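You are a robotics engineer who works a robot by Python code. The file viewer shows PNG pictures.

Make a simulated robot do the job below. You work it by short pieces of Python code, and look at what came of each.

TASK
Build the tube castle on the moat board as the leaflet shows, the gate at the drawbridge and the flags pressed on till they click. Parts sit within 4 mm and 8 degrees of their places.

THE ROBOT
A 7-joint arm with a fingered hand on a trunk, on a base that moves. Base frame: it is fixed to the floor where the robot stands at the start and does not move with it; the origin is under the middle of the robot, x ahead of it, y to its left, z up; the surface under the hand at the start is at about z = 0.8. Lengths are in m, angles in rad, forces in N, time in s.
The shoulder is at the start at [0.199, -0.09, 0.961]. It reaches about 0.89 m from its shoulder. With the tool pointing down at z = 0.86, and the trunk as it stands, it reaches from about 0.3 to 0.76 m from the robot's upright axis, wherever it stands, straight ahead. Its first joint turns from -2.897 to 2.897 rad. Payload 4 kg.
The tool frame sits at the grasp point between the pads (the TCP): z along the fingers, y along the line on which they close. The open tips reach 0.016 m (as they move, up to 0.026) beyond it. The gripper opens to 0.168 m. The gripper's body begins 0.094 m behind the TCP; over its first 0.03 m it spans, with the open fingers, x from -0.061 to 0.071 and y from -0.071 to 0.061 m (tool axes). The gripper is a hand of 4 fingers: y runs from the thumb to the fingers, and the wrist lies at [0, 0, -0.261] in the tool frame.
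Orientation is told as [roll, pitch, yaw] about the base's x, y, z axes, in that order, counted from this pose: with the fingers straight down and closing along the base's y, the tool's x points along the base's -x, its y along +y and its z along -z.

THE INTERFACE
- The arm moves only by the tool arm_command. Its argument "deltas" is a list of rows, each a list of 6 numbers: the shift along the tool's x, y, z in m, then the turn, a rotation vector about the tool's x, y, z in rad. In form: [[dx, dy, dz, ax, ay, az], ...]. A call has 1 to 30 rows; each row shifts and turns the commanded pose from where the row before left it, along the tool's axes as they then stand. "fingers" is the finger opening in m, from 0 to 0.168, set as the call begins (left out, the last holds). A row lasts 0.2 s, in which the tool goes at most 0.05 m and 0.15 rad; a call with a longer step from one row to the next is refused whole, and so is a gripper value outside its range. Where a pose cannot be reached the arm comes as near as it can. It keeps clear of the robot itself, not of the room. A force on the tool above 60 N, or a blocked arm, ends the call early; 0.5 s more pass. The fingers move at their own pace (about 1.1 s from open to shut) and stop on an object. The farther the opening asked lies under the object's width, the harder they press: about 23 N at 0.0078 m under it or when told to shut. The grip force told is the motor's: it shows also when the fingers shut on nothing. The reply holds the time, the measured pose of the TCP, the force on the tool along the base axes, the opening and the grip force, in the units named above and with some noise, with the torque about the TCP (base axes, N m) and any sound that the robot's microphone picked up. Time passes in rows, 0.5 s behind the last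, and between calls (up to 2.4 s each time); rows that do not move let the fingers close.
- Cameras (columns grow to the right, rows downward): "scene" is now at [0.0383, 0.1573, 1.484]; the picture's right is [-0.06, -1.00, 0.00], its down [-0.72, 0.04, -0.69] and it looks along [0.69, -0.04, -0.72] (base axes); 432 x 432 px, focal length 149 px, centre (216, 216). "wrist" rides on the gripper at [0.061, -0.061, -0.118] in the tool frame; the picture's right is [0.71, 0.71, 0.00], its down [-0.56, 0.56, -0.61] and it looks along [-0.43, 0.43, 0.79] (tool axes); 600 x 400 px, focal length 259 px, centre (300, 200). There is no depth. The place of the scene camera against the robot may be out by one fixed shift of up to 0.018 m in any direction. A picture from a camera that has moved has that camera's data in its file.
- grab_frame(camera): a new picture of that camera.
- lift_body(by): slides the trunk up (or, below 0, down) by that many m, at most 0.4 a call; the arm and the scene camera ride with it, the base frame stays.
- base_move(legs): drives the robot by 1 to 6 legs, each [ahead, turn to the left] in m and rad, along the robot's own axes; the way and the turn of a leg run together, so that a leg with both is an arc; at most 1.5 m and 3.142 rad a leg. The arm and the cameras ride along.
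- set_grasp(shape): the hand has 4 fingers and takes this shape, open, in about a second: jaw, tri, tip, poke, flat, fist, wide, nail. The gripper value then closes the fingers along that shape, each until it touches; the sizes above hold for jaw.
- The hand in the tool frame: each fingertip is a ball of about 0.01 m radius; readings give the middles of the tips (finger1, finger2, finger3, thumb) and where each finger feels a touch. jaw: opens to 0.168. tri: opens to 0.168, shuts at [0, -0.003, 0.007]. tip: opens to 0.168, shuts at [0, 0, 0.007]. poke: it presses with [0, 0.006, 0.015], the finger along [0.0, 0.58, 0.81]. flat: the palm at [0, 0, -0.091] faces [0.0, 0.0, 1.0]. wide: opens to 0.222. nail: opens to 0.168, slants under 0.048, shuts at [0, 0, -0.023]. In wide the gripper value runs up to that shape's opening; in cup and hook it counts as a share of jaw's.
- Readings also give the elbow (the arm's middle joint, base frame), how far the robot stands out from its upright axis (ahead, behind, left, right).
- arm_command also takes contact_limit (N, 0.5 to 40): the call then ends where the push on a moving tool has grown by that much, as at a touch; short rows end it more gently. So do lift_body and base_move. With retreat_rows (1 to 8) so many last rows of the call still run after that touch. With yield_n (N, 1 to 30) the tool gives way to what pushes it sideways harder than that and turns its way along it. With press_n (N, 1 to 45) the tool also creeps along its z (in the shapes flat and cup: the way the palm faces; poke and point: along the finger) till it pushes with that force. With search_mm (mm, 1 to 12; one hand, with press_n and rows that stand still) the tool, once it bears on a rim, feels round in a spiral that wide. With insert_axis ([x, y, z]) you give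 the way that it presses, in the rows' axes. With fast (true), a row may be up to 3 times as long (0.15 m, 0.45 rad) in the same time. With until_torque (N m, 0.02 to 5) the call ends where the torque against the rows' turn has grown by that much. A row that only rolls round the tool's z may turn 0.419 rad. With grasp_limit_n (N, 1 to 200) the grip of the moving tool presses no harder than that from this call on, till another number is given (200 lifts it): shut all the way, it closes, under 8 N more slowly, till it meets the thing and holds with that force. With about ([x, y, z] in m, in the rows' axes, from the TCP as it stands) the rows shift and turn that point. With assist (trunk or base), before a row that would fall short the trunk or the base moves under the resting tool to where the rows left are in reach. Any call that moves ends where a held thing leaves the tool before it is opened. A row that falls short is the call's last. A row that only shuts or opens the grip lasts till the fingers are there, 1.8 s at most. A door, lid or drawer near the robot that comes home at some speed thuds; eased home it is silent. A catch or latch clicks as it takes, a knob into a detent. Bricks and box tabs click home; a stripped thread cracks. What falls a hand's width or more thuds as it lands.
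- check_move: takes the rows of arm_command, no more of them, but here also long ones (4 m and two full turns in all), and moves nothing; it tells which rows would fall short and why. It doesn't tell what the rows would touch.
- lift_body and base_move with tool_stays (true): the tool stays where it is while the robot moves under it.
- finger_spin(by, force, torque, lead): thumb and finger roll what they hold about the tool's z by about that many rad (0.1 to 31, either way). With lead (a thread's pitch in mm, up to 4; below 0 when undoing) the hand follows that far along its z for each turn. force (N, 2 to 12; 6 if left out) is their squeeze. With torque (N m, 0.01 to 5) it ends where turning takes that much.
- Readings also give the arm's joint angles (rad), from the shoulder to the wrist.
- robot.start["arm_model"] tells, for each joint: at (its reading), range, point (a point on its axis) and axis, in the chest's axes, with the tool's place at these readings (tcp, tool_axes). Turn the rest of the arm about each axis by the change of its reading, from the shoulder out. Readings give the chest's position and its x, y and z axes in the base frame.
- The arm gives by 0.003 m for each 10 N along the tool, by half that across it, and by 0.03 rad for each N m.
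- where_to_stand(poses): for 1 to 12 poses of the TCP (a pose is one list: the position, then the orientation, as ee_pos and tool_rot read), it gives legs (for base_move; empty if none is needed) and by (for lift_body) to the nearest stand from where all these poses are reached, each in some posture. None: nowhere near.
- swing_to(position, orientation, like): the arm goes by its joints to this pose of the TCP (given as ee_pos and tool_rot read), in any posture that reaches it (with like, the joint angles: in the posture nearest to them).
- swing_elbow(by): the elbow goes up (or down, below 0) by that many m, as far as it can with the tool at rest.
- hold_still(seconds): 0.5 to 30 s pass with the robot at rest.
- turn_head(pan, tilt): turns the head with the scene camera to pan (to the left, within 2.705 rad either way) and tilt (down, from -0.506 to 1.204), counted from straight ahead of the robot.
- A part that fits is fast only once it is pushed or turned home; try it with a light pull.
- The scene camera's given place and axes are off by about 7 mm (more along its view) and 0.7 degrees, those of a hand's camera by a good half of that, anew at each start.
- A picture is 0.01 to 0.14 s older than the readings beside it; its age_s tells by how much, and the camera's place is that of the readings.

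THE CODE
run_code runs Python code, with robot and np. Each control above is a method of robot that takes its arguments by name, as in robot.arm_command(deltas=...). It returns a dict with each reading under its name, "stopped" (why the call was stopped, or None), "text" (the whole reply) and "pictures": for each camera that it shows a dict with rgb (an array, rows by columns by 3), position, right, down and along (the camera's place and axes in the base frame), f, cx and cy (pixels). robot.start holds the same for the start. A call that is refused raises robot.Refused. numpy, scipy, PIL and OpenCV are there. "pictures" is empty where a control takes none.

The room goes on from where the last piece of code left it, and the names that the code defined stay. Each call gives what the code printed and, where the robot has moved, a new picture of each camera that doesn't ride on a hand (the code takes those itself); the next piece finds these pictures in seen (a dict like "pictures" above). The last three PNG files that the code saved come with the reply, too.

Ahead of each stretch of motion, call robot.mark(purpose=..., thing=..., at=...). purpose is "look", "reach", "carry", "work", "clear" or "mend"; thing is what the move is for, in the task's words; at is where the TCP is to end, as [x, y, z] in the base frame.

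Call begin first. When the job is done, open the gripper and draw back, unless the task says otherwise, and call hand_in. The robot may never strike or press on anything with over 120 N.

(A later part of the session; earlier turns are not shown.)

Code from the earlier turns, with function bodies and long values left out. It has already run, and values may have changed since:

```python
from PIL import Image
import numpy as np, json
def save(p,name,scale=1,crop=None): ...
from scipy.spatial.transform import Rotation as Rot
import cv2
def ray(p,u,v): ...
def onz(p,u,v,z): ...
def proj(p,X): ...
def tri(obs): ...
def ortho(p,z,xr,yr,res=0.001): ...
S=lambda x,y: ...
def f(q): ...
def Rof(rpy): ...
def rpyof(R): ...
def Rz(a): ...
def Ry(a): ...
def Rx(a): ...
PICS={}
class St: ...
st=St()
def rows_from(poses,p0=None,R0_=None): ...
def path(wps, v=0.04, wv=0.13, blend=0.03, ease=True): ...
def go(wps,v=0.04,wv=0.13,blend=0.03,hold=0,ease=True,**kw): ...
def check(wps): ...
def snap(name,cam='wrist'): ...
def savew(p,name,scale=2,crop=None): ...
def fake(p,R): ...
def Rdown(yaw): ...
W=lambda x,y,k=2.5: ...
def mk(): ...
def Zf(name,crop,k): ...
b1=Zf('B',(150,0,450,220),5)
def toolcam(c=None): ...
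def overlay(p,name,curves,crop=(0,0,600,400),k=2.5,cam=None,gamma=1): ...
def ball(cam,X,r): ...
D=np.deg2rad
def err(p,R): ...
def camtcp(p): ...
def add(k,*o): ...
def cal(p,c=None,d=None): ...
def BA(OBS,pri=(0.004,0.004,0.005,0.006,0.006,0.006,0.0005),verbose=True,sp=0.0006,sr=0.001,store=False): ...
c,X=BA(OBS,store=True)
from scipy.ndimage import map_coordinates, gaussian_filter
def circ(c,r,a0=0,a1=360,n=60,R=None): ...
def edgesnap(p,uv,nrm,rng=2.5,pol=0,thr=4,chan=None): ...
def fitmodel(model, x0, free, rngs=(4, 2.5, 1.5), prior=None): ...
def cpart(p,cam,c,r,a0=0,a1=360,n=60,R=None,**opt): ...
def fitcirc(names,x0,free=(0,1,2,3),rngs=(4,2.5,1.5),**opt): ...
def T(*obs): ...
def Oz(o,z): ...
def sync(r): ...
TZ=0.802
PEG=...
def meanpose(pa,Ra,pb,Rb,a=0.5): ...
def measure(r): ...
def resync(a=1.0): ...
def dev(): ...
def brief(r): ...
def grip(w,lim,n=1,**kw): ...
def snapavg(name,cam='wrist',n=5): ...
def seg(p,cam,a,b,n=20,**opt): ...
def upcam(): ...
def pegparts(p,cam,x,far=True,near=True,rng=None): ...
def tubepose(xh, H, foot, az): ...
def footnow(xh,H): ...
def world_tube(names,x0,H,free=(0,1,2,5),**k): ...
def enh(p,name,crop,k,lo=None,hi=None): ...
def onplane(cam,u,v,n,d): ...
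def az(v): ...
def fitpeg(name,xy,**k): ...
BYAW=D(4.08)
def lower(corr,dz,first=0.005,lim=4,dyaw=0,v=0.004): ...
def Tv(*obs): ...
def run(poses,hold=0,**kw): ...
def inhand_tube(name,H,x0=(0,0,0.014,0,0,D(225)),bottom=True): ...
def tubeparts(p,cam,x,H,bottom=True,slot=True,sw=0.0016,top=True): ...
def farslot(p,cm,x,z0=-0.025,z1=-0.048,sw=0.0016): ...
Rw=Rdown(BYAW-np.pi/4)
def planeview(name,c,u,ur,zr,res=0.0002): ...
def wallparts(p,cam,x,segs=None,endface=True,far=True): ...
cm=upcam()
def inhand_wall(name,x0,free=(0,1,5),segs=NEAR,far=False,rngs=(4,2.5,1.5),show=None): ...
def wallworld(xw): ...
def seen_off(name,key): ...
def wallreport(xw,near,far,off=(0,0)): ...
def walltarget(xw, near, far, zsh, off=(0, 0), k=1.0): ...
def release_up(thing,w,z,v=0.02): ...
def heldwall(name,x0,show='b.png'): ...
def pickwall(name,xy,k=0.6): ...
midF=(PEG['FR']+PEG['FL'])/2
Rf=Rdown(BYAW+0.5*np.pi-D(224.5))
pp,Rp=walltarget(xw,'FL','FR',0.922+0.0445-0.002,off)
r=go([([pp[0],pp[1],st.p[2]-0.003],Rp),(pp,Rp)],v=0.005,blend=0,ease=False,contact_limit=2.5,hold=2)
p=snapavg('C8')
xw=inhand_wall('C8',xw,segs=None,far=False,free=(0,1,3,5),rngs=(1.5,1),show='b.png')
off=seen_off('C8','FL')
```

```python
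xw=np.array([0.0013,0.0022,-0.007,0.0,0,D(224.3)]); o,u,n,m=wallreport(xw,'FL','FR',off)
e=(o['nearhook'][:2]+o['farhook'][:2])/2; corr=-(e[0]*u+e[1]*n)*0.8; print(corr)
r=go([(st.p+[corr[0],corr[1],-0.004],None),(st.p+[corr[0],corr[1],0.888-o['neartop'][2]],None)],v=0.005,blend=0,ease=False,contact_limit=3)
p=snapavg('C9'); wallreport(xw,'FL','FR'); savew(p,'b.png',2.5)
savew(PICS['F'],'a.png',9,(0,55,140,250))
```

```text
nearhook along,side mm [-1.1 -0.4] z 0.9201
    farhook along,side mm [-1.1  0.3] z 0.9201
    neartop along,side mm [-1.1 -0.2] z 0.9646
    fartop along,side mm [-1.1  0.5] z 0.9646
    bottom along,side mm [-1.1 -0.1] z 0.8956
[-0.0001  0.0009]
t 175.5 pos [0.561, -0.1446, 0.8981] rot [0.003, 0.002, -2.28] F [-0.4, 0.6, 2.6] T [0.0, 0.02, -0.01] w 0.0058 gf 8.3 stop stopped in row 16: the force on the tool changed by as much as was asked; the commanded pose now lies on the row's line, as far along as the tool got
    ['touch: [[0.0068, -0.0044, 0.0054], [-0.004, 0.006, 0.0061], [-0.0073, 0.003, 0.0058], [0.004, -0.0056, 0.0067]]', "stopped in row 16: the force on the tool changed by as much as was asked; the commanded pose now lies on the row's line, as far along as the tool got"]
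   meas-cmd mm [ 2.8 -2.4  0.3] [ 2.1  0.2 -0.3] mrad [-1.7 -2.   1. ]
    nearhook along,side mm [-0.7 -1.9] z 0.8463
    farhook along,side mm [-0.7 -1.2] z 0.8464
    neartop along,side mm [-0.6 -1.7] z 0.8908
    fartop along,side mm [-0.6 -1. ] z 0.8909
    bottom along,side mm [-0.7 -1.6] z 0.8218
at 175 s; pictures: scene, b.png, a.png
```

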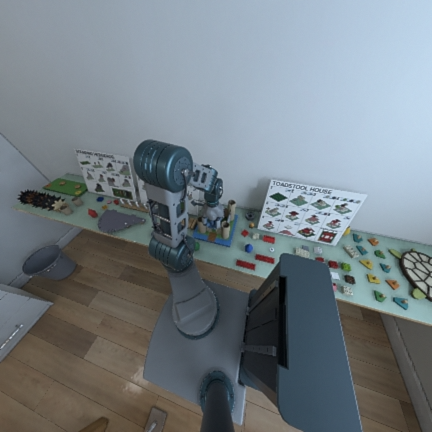

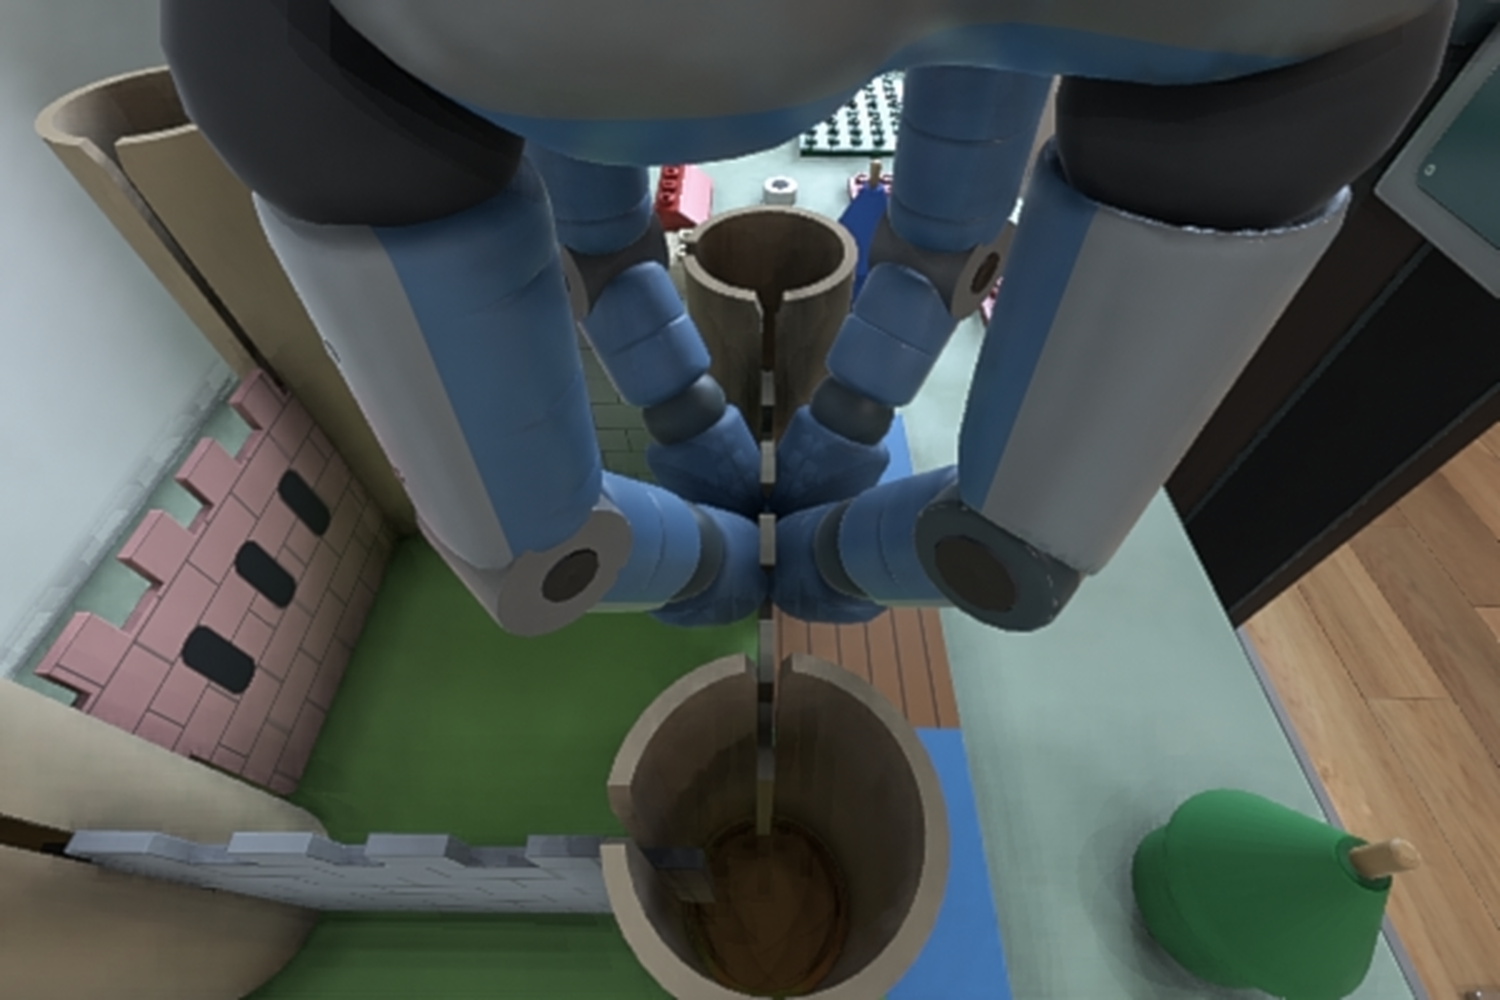

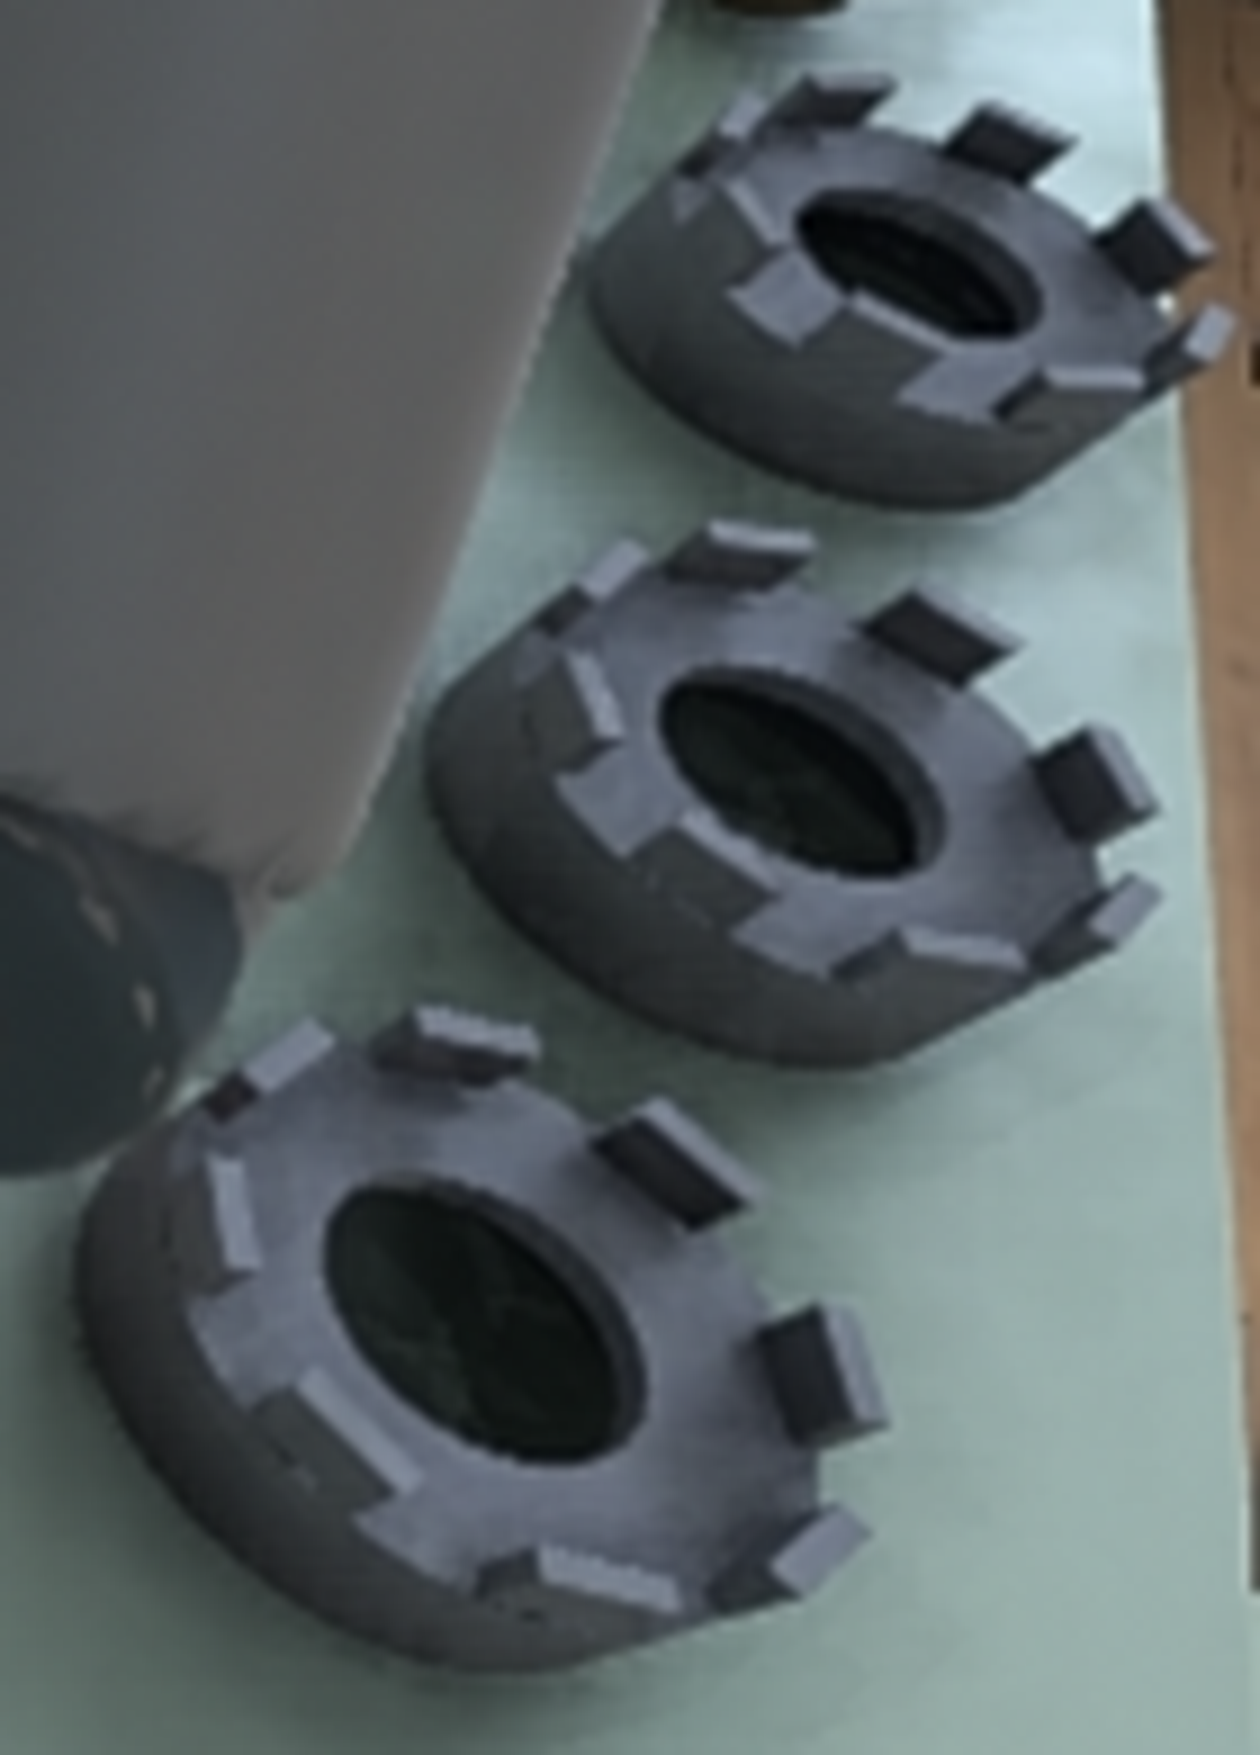

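```python
f1=Zf('F',(0,55,140,250),9); w1=Zf('W0',(0,0,380,360),5)
cr1=Tv(f1(487,1318),w1(727,1154)); cr2=Tv(f1(802,772),w1(962,1431)); cr3=Tv(f1(920,262),Zf('N',(0,0,600,400),2.5)(245,655))
cr1=fitcirc(['F','W0'],[*cr1,0.0125],pol=1,rngs=(2,1.5)); cr2=fitcirc(['F','W0'],[*cr2,0.0125],pol=1,rngs=(2,1.5)); cr3=fitcirc(['F','N','O'],[*cr3,0.0125],pol=1,rngs=(2,1.5))
cr4=fitcirc(['B3','B7'],[*T(b1(676,124),Zf('B7',(0,0,600,400),2.5)(1177,575)),0.0125],pol=1,rngs=(2,1.5))
F=PICS['F']
overlay(F,'a.png',[circ([*c_[:2],z],r_) for c_ in(cr1,cr2,cr3) for z,r_ in((TZ,0.026),(c_[2],0.026),(c_[2]+0.008,0.026),(c_[2],c_[3]),(c_[2],0.0001))],crop=(0,55,140,250),k=7)
# leaflet's top view, straightened
o_=X['lr']; ex=(X['lb']-X['lg']); ey=(X['lg']-X['lr'])
ims=[]
for nme in('R','B6','B9','E'):
    g=np.linspace(-0.4,1.4,540); GX,GY=np.meshgrid(g,g[::-1]); uv=proj(cal(PICS[nme]),o_+GX[...,None]*ex+GY[...,None]*ey).astype(np.float32)
    ims.append((255*(cv2.remap(PICS[nme]['rgb'],uv[...,0]-0.5,uv[...,1]-0.5,cv2.INTER_CUBIC)/255.)**0.7).astype(np.uint8))
Image.fromarray(np.vstack([np.hstack(ims[:2]),np.hstack(ims[2:])])).save('b.png')
```

```text
[0.4429 0.1659 0.8194] 0.1
[0.4263 0.0829 0.819 ] 0.1
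[ 0.4238 -0.01    0.8185] 0.9
  fit [0.443  0.1655 0.8189 0.0131] n 120 med px 0.18
  fit [0.4266 0.0829 0.8192 0.0131] n 120 med px 0.14
  fit [ 0.4238 -0.0098  0.819   0.0129] n 171 med px 0.25
  fit [ 0.7609 -0.3148  0.8203  0.0128] n 118 med px 0.21
at 175 s; pictures: a.png, b.png
```

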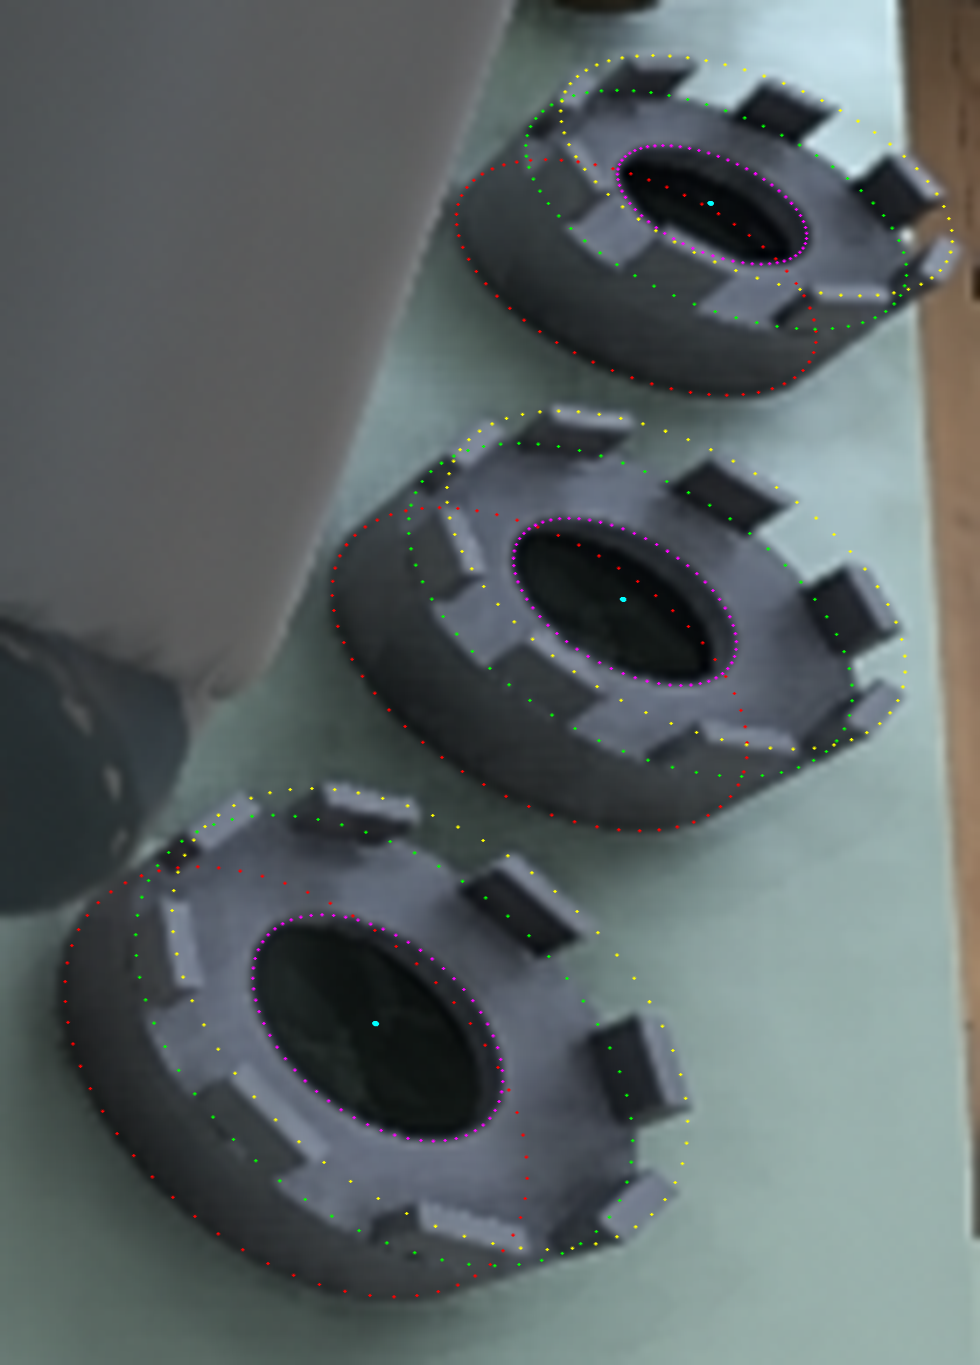

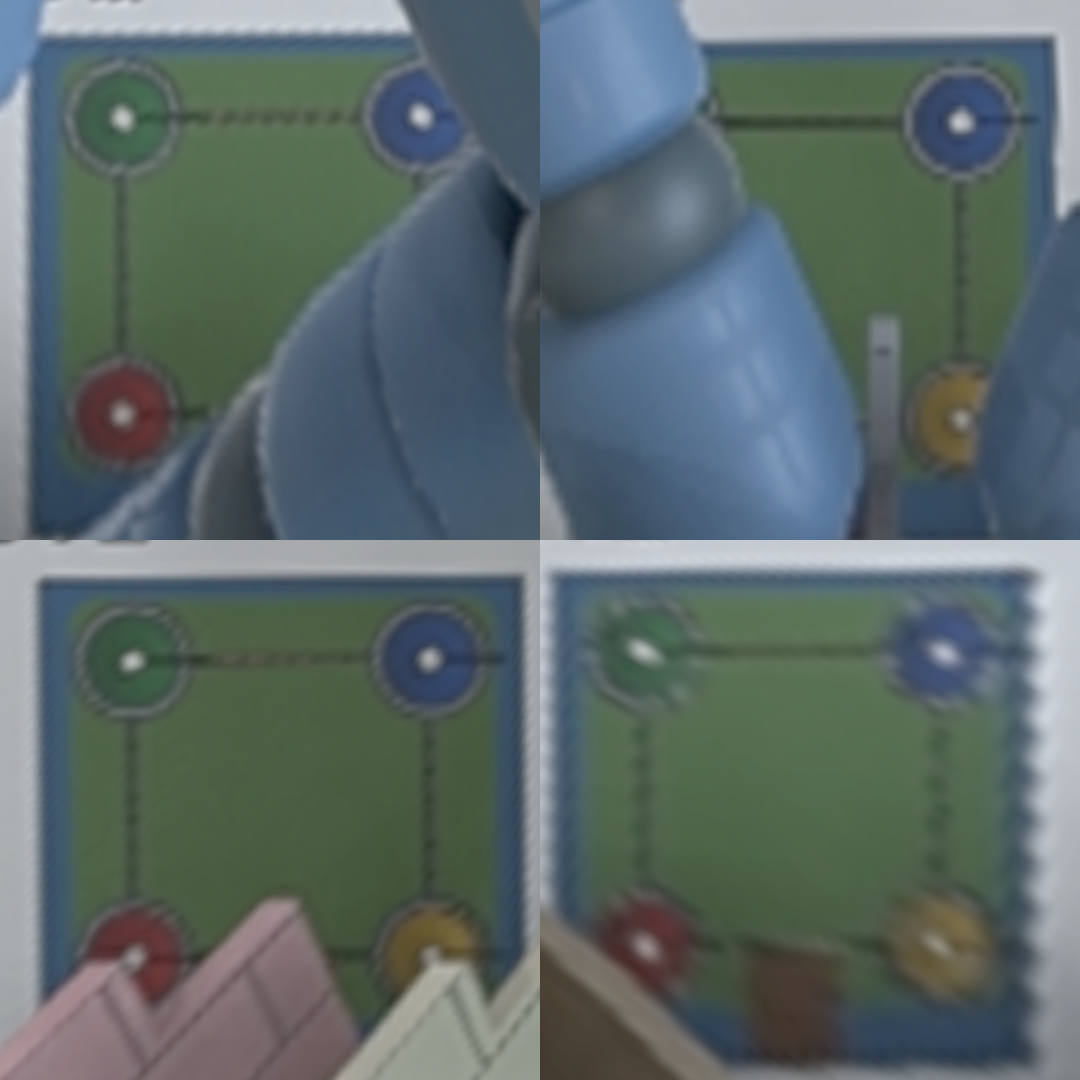

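```python
lp=np.array([X[k] for k in('lg','lb','lr','l8','l4','l78','lar','l56','lar2','l5ar','l5c','l8bl','l67')]); lc=lp.mean(0); ln=np.linalg.svd(lp-lc)[2][2]
e1=np.cross(ln,[0,0,1]); e1/=np.linalg.norm(e1); e1*=-np.sign(e1[1]); e2=np.cross(ln,e1); e2*=np.sign(e2[2])
def leaf(nme,c,h,n=400):
    g=np.linspace(-h,h,n); GX,GY=np.meshgrid(g,g[::-1]); uv=proj(cal(PICS[nme]),c+GX[...,None]*e1+GY[...,None]*e2).astype(np.float32)
    return cv2.remap(PICS[nme]['rgb'],uv[...,0]-0.5,uv[...,1]-0.5,cv2.INTER_CUBIC)
ic=onplane(cal(PICS['A6']),*W(115,160),ln,ln@lc)
row1=np.hstack([leaf(n_,ic,0.016) for n_ in('A6','C','L1','B7')])
row2=np.hstack([(255*(leaf(n_,X[k],0.012)/255.)**0.6).astype(np.uint8) for n_,k in(('B6','lb'),('R','lg'),('B9','lb'),('A6','lb'))])
Image.fromarray(np.vstack([row1,row2])).save('a.png')
def polar(nme,c,r0,r1):
    t=np.linspace(0,2*np.pi,180,endpoint=False); out=0
    for r_ in np.linspace(r0,r1,4):
        uv=proj(cal(PICS[nme]),c+r_*np.cos(t)[:,None]*e1+r_*np.sin(t)[:,None]*e2); out=out+map_coordinates(PICS[nme]['rgb'][...,0].astype(float),[uv[:,1]-0.5,uv[:,0]-0.5],order=3)/4
    z=(out*np.exp(-8j*t)).mean(); return round(abs(z),2),round(-np.rad2deg(np.angle(z))/8%45,1)
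for n_,k,q in(('B6','lb',Zf('B6',(240,30,350,270),6)(379,88)),('R','lg',Zf('R',(0,0,600,400),2.5)(953,486)),('B9','lb',Zf('B9',(0,0,600,400),2.5)(274,420)),('B9','lg',Zf('B9',(0,0,600,400),2.5)(157,422)),('A6','lb',Zf('A6',(0,0,600,400),2.5)(557,439))):
    c_=onplane(cal(PICS[n_]),q[1],q[2],ln,ln@lc); print(n_,k,[polar(n_,c_,a,b) for a,b in((0.006,0.0067),(0.0067,0.0074),(0.0074,0.0081))])
```

```text
B6 lb [(np.float64(0.28), np.float64(30.5)), (np.float64(0.28), np.float64(23.7)), (np.float64(0.33), np.float64(4.7))]
R lg [(np.float64(0.35), np.float64(15.6)), (np.float64(0.77), np.float64(18.9)), (np.float64(0.45), np.float64(23.3))]
B9 lb [(np.float64(0.1), np.float64(17.0)), (np.float64(0.59), np.float64(20.4)), (np.float64(0.42), np.float64(19.3))]
B9 lg [(np.float64(0.51), np.float64(23.5)), (np.float64(0.85), np.float64(23.9)), (np.float64(0.81), np.float64(24.1))]
A6 lb [(np.float64(0.53), np.float64(20.3)), (np.float64(0.61), np.float64(22.2)), (np.float64(0.28), np.float64(19.4))]
at 175 s; pictures: a.png
```

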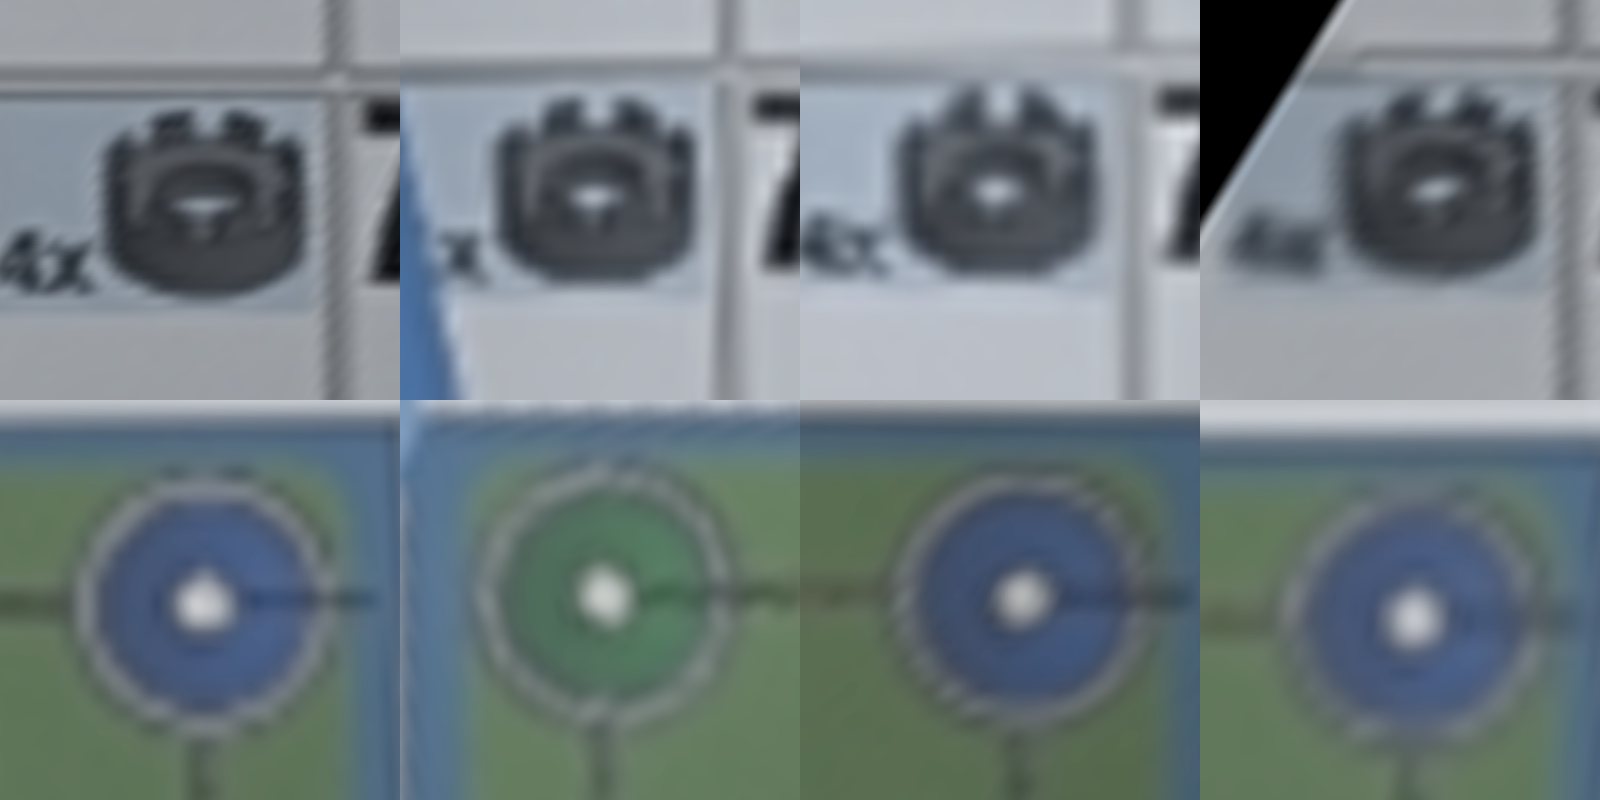

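```python
def yaw8(c,obs):
    a=np.array([np.arctan2(*(Oz(o,c[2]+0.008)-c[:3])[1::-1]) for o in obs]); z=np.exp(8j*a).mean(); return np.rad2deg(np.angle(z))/8%45,abs(z)
Y1=yaw8(cr1,[f1(*q) for q in[(610,1580),(853,1368),(705,1155),(475,1030),(290,1057),(233,1213),(360,1432),(822,1548)]])
Y2=yaw8(cr2,[f1(*q) for q in[(762,540),(968,617),(1125,772),(1125,908),(962,950),(728,857),(595,695),(613,568)]])
Y3=yaw8(cr3,[f1(*q) for q in[(847,85),(1025,122),(1183,230),(1205,335),(1090,378),(897,320),(753,212),(742,115)]])
print(Y1,Y2,Y3)
Wf=lambda n:Zf(n,(0,0,600,400),2.5)
for n_,qs in dict(J=[(500,530),(1040,533)],N=[(1075,690),(1222,995)],O=[(1045,675),(1190,995)],C3=[(965,625),(1035,995)],V=[(62,995),(180,770)],B3=[(440,507),(760,449)],B7=[(1200,502)]).items():
    print(n_,[Oz(Wf(n_)(*q),TZ)[:2] for q in qs])
savew(PICS['B7'],'a.png',9,(50,90,190,230)); savew(PICS['B3'],'b.png',9,(240,130,380,260))
print('acorn',Oz(Wf('B7')(1258,700),0.81),'leaflet foot',Oz(Wf('B7')(1330,710),TZ),Oz(Wf('B7')(1212,504),TZ))
```

```text
(np.float64(20.74642835361352), np.float64(0.997413158453158)) (np.float64(25.715857892307657), np.float64(0.9955742100391207)) (np.float64(33.44033782078855), np.float64(0.9663971521721265))
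J [array([ 0.8128, -0.0334]), array([ 0.8356, -0.3655])]
N [array([ 0.8133, -0.0556]), array([ 0.8213, -0.1721])]
O [array([ 0.8131, -0.0502]), array([ 0.8196, -0.1609])]
C3 [array([ 0.8139, -0.0275]), array([ 0.8241, -0.2061])]
V [array([ 0.8168, -0.1365]), array([ 0.8234, -0.2098])]
B3 [array([ 0.8215, -0.1089]), array([ 0.8322, -0.3665])]
B7 [array([ 0.834 , -0.3633])]
acorn [ 0.6896 -0.3403  0.81  ] leaflet foot [ 0.6901 -0.3835  0.802 ] [ 0.8328 -0.3709  0.802 ]
at 175 s; pictures: a.png, b.png
```

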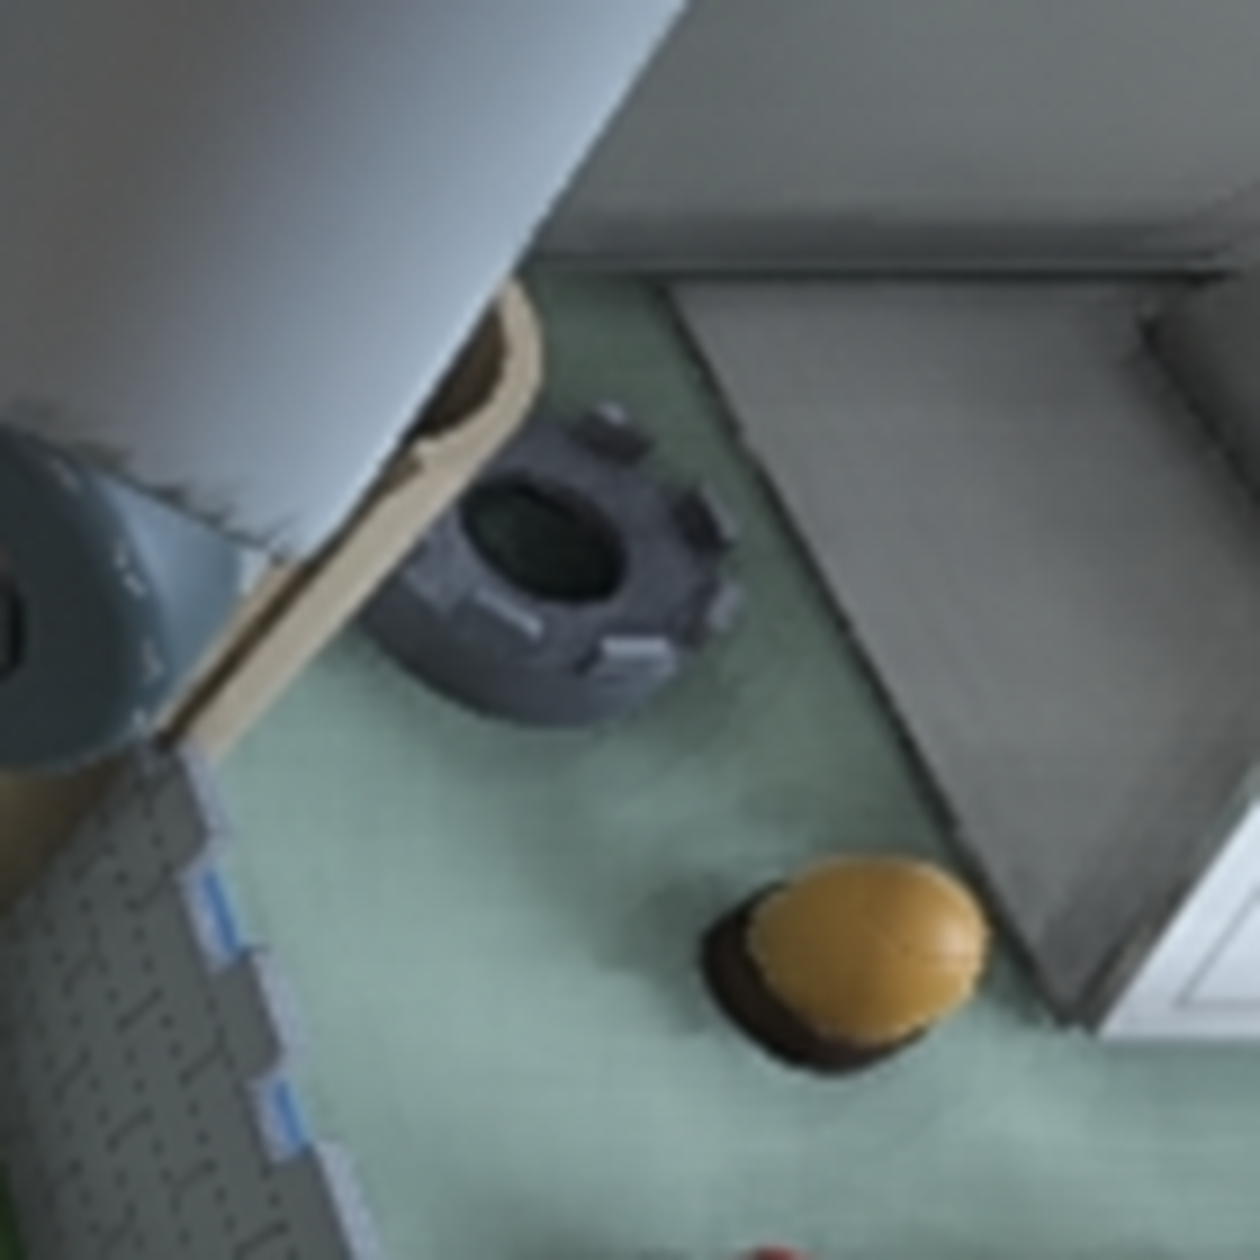

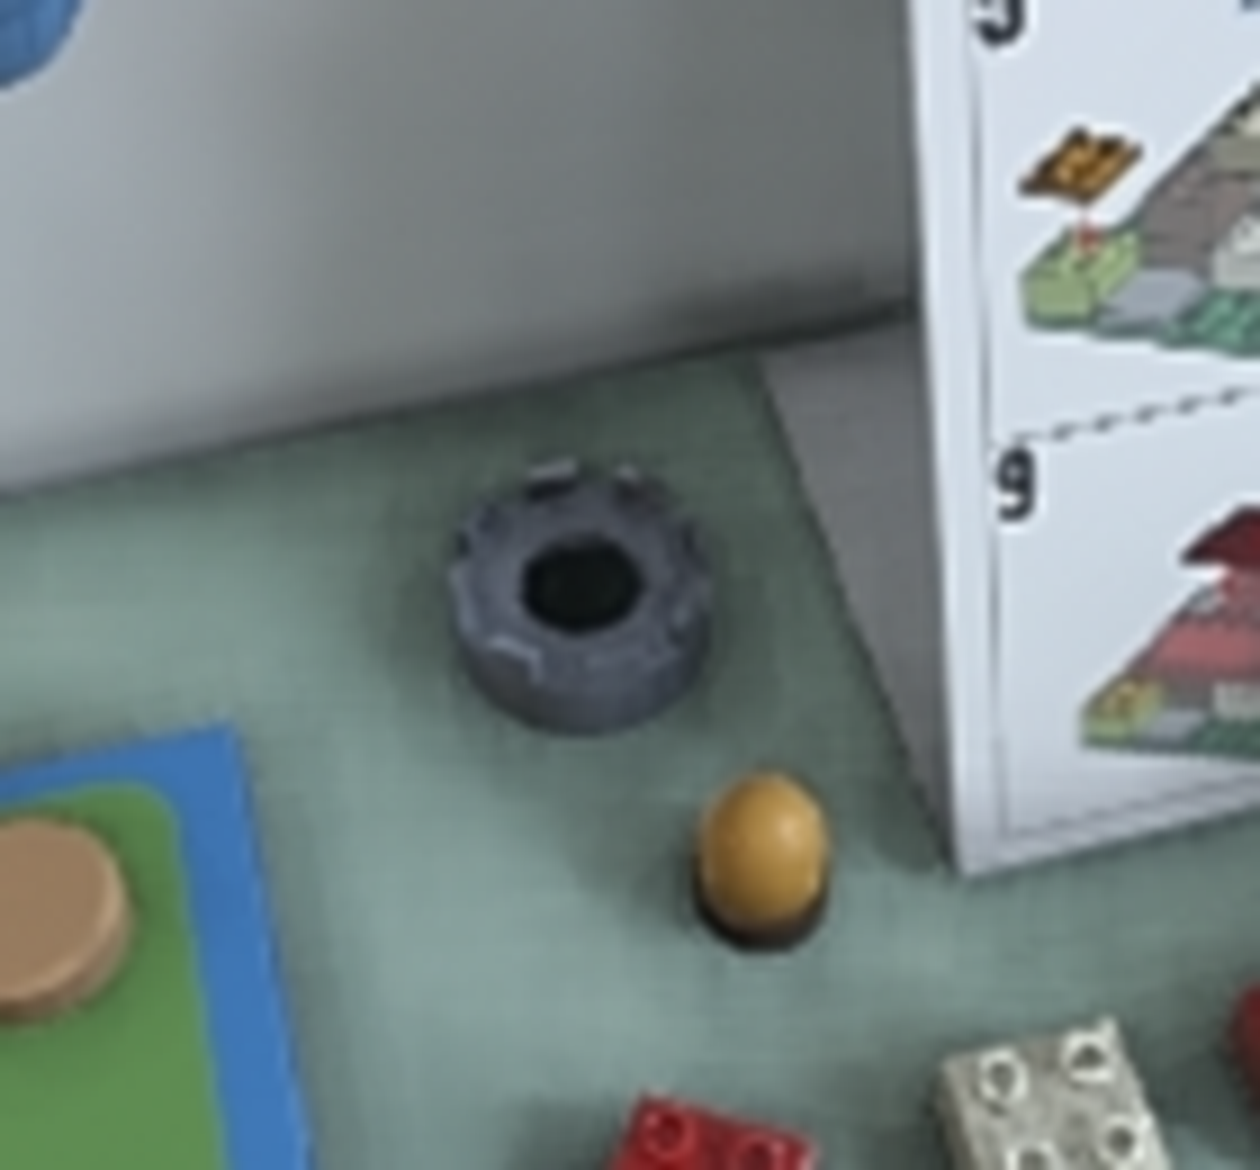

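```python
robot.mark(purpose='clear',thing='gate wall',at=[st.p[0],st.p[1],0.955])
r=grip(0.026,7.5)
r=go([([st.p[0],st.p[1],0.95],None)],v=0.025,ease=False)
CZ=0.8225
pg=np.array([cr1[0],cr1[1],CZ])
robot.mark(purpose='reach',thing='first crown',at=list(pg))
resync(0.4)
wp=[([st.p[0]-0.01,st.p[1],0.975],None),([0.47,0.0,0.97],Rdown(D(-80))),(pg+[0,0,0.08],Rw),(pg+[0,0,0.028],Rw)]
check(wp+[(pg,Rw)])
r=go(wp,blend=0.025,v=0.04,hold=3,fingers=0.07); print(r['joint angles'])
def crownparts(p,cam,x,bottom=True):
    Rt=Rot.from_rotvec([x[3],x[4],0]).as_matrix(); c=np.array(x[:3]); v=cam['position']-c; a=np.rad2deg(np.arctan2(v[1],v[0]))
    o=[cpart(p,cam,c,0.013,a-100,a+100,40,R=Rt,thr=5)]
    if bottom: o.append(cpart(p,cam,c+Rt@[0,0,-0.017],0.026,a-45,a+45,30,R=Rt,thr=4))
    return o
p=snapavg('D1'); x=fitcirc(['D1'],cr1,free=(0,1),pol=1); savew(p,'a.png',2.5); print(x[:3]-st.mp)
```

```text
t 176.7 pos [0.5594, -0.1441, 0.8967] rot [0.003, 0.002, -2.28] F [-0.8, -0.1, 0.1] T [-0.01, -0.01, 0.01] w 0.0273 gf 0.0 stop None
    ['mean force: [0.05, -0.01, 0.86]']
   meas-cmd mm [ 1.2 -1.9 -1.1] [ 2.3  0.6 -0.7] mrad [-1.8 -1.8  0.8]
    tips [[0.0231, 0.0001, 0.0072], [-0.0005, 0.0237, 0.0059], [-0.0218, -0.0001, 0.0054], [0.001, -0.0214, 0.0079]]
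t 177.8 pos [0.5605, -0.142, 0.9469] rot [0.003, 0.002, -2.28] F [-0.4, -0.6, -0.4] T [0.02, -0.03, 0.0] w 0.0272 gf 0.1 stop None
   meas-cmd mm [ 2.3  0.2 -3.1] [ 2.8 -0.3 -2.5] mrad [-2.6 -1.7  0.8]
every row is in reach
fingertips at the last pose, as now bent (base frame): [[0.425, 0.179, 0.816], [0.458, 0.181, 0.818], [0.459, 0.149, 0.817], [0.428, 0.147, 0.816]]
t 181.7 pos [0.4389, 0.1648, 0.8507] rot [0.002, -0.002, -0.711] F [0.3, 0.2, -0.1] T [-0.04, -0.03, 0.0] w 0.0708 gf 0.0 stop None
    ['mean force: [0.06, 0.05, -0.34]']
   meas-cmd mm [-4.1 -0.7  0.2] [-3.3 -0.8  0. ] mrad [ 1.4 -3.9  2.3]
[0.396, 0.4, 0.38, 2.166, 0.002, 0.592, -0.021]
  fit [0.443  0.1668 0.8189 0.0131] n 54 med px 0.15
[ 0.0037  0.0021 -0.0317]
at 182 s; pictures: scene, a.png
```

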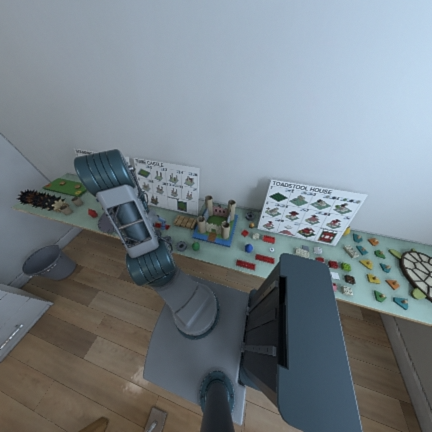

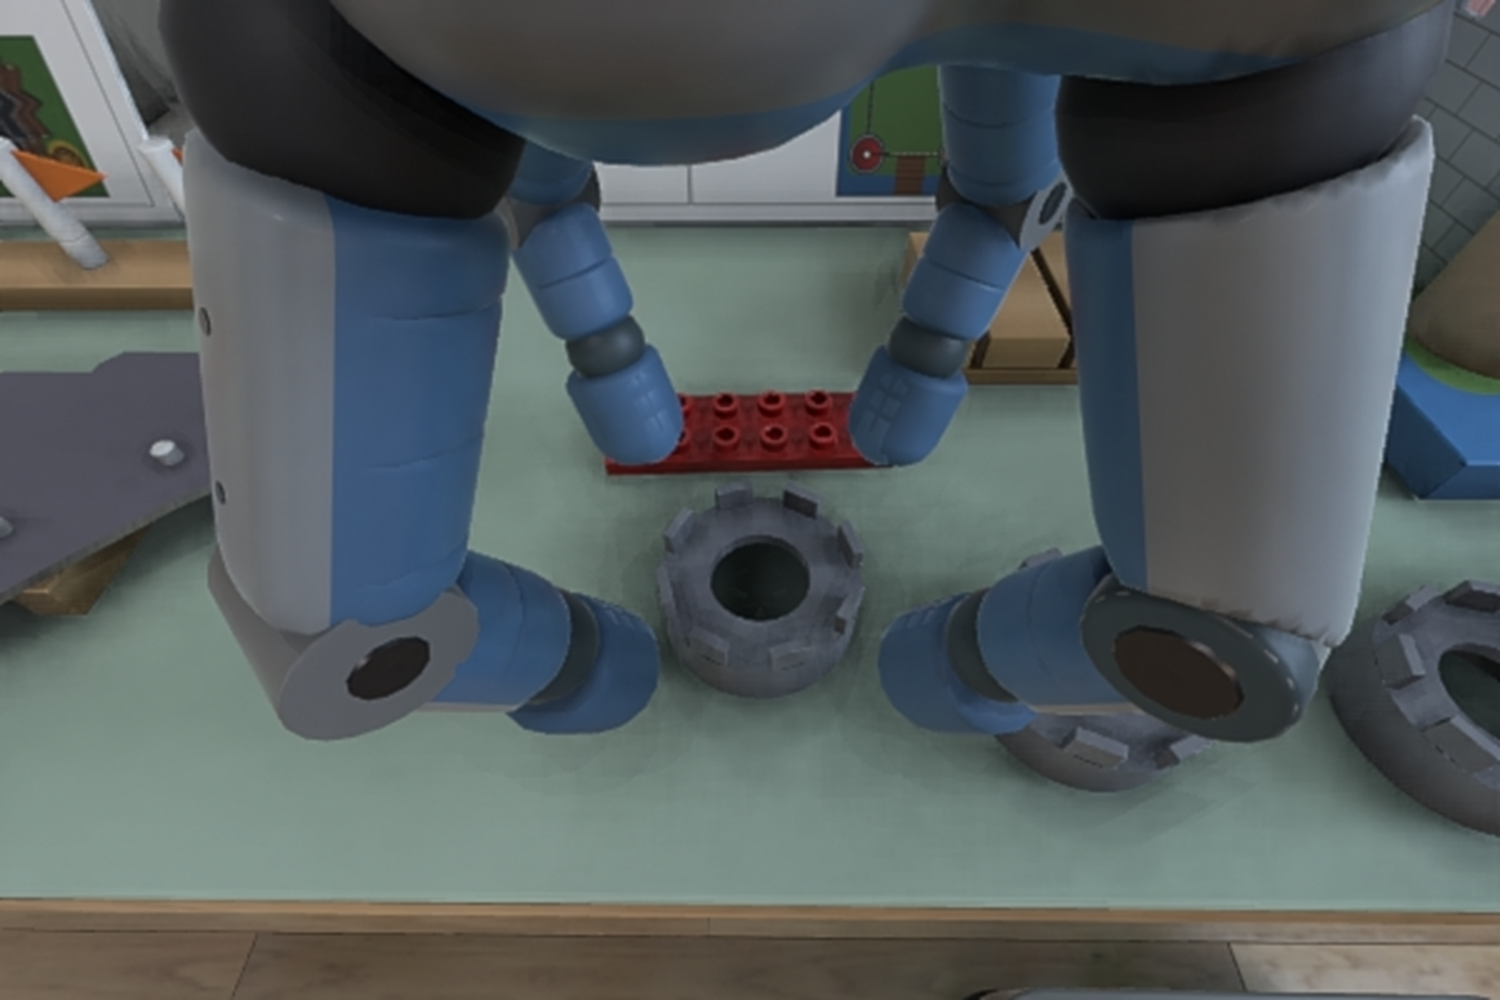

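```python
def descend_to(target,k=0.7,first=0.003,v=0.005,lim=3,hold=1,**kw):
    d=np.asarray(target)-st.mp; d[:2]+=(1-k)*(st.mp-st.p)[:2]
    return go([(st.p+[d[0],d[1],-first],None),(st.p+d,None)],v=v,blend=0,ease=False,contact_limit=lim,hold=hold,**kw)
def inhand_crown(name,x0=(0,0,-0.0035,0,0),free=range(5),show='b.png'):
    p=PICS[name]
    x,_=fitmodel(lambda x:[cpart(p,cm,x[:3],0.013,n=60,thr=5)],x0,(0,1),rngs=(6,3,1.5))
    x,_=fitmodel(lambda x:crownparts(p,cm,x),x,free,rngs=(2,1.5))
    print('   deck mm',np.round(x[:3]*1000,1),'tilt mrad',np.round(x[3:5]*1000,1))
    Rt=Rot.from_rotvec([x[3],x[4],0]).as_matrix()
    if show: overlay(p,show,[proj(cm,q[2]) for q in crownparts(p,cm,x)]+[proj(cm,circ(x[:3]+Rt@[0,0,z],0.026,R=Rt)) for z in(0,0.008)],crop=(215,100,370,250),k=7,gamma=0.8)
    return x
r=descend_to([x[0],x[1],CZ])
p=snapavg('D2_'); xc=inhand_crown('D2_',(0,0,0.819-st.mp[2],0,0),free=(0,1,2))
if np.hypot(*xc[:2])<0.0025 and not r['stopped']:
    r=grip(0.0,7.5)
    p=snapavg('D3'); xc=inhand_crown('D3',xc,free=(0,1,2))
```

```text
t 183.3 pos [0.4449, 0.1662, 0.8221] rot [0.002, -0.002, -0.711] F [-0.3, -0.2, 0.9] T [0.0, 0.0, 0.0] w 0.0708 gf 0.0 stop None
   meas-cmd mm [-0.7 -1.2 -0.3] [-0.2  0.2 -0.2] mrad [-0.5 -2.8  2.4]
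  fit [-0.0015 -0.0022 -0.0031  0.      0.    ] n 57 med px 0.24
  fit [-0.0025 -0.0029 -0.0012  0.      0.    ] n 63 med px 0.12
   deck mm [-2.5 -2.9 -1.2] tilt mrad [0. 0.]
at 183 s; pictures: scene, b.png
```

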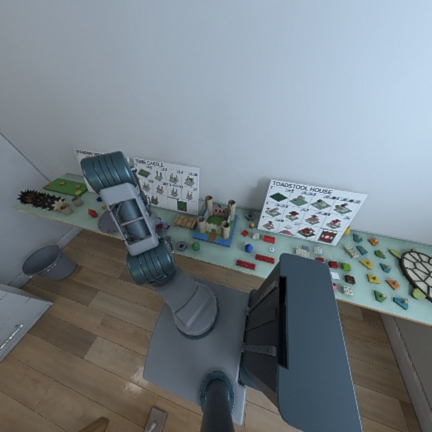

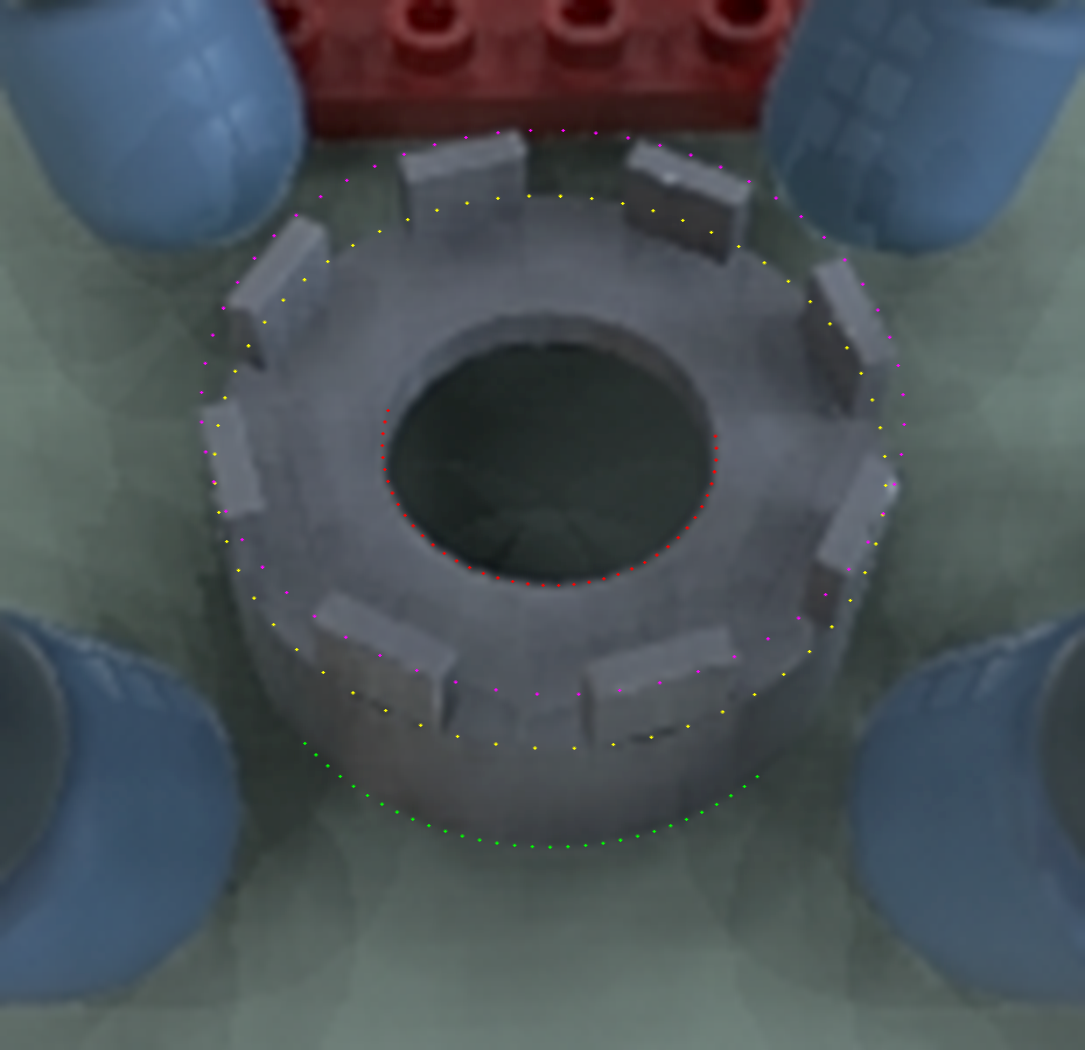

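```python
zc=0.819-st.mp[2]
r=grip(0.0,7.5)
p=snapavg('D3'); xc=inhand_crown('D3',[0,0,zc,0,0],free=(0,1),show=None)
def carry_yaw(Y,lo):
    # hand yaw that puts merlons now at azimuth Y onto the board's axes, in [lo,lo+45)
    y=np.rad2deg(rpyof(st.mR)[2])+np.rad2deg(BYAW)-Y; return lo+(y-lo)%45
yw=carry_yaw(Y1[0],-80); Rp=Rdown(D(yw)); print(yw)
robot.mark(purpose='carry',thing='first crown',at=[*PEG['BL'],0.963])
r=go([(st.p+[0,0,0.06],None),([0.50,0.08,0.98],Rp),([0.62,-0.07,1.02],Rp),([*PEG['BL'],1.02],Rp),([*PEG['BL'],0.995],Rp)],blend=0.03,hold=3)
p=snapavg('D4'); xc=inhand_crown('D4',xc,free=(0,1,3,4)); savew(p,'a.png',2.5)
```

```text
t 184.6 pos [0.4448, 0.1663, 0.8232] rot [0.002, -0.002, -0.711] F [0.3, 0.0, -1.0] T [0.0, -0.01, -0.02] w 0.0476 gf 7.4 stop None
    ['mean force: [-0.08, -0.16, 0.36]', 'touch: [[0.026, -0.0003, 0.0068], [0.002, 0.0283, 0.0067], [-0.0277, 0.0028, 0.0083], [-0.0023, -0.0247, 0.0073]]']
   meas-cmd mm [-0.8 -1.1  0.8] [-0.3  0.1  0.3] mrad [-0.1 -3.1  2.4]
    tips [[0.0339, -0.0001, 0.0067], [0.0005, 0.037, 0.0069], [-0.0349, -0.0005, 0.0068], [0.0001, -0.0329, 0.0069]]
  fit [ 0.0004  0.0016 -0.0031  0.      0.    ] n 57 med px 0.17
  fit [ 0.0003  0.0016 -0.0031  0.      0.    ] n 50 med px 0.16
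   deck mm [ 0.3  1.6 -3.1] tilt mrad [0. 0.]
-57.44965178445307
t 188.5 pos [0.6878, -0.0697, 0.9937] rot [0.003, 0.001, -0.993] F [0.2, 0.9, 0.2] T [0.03, -0.02, 0.02] w 0.0486 gf 7.1 stop None
    ['mean force: [-0.08, 0.05, -0.11]', 'touch: [[0.0256, 0.0004, 0.0069], [0.0013, 0.0281, 0.007], [-0.0269, 0.0017, 0.007], [-0.0012, -0.0247, 0.0077]]']
   meas-cmd mm [-1.9 -1.5 -1.3] [-0.2 -1.  -0.6] mrad [ 2.2 -2.6 10.3]
  fit [ 0.0007  0.0021 -0.0031  0.      0.    ] n 48 med px 0.38
  fit [ 0.0004  0.0018 -0.0031 -0.0209  0.0296] n 61 med px 0.19
   deck mm [ 0.4  1.8 -3.1] tilt mrad [-20.9  29.6]
at 189 s; pictures: scene, b.png, a.png
```

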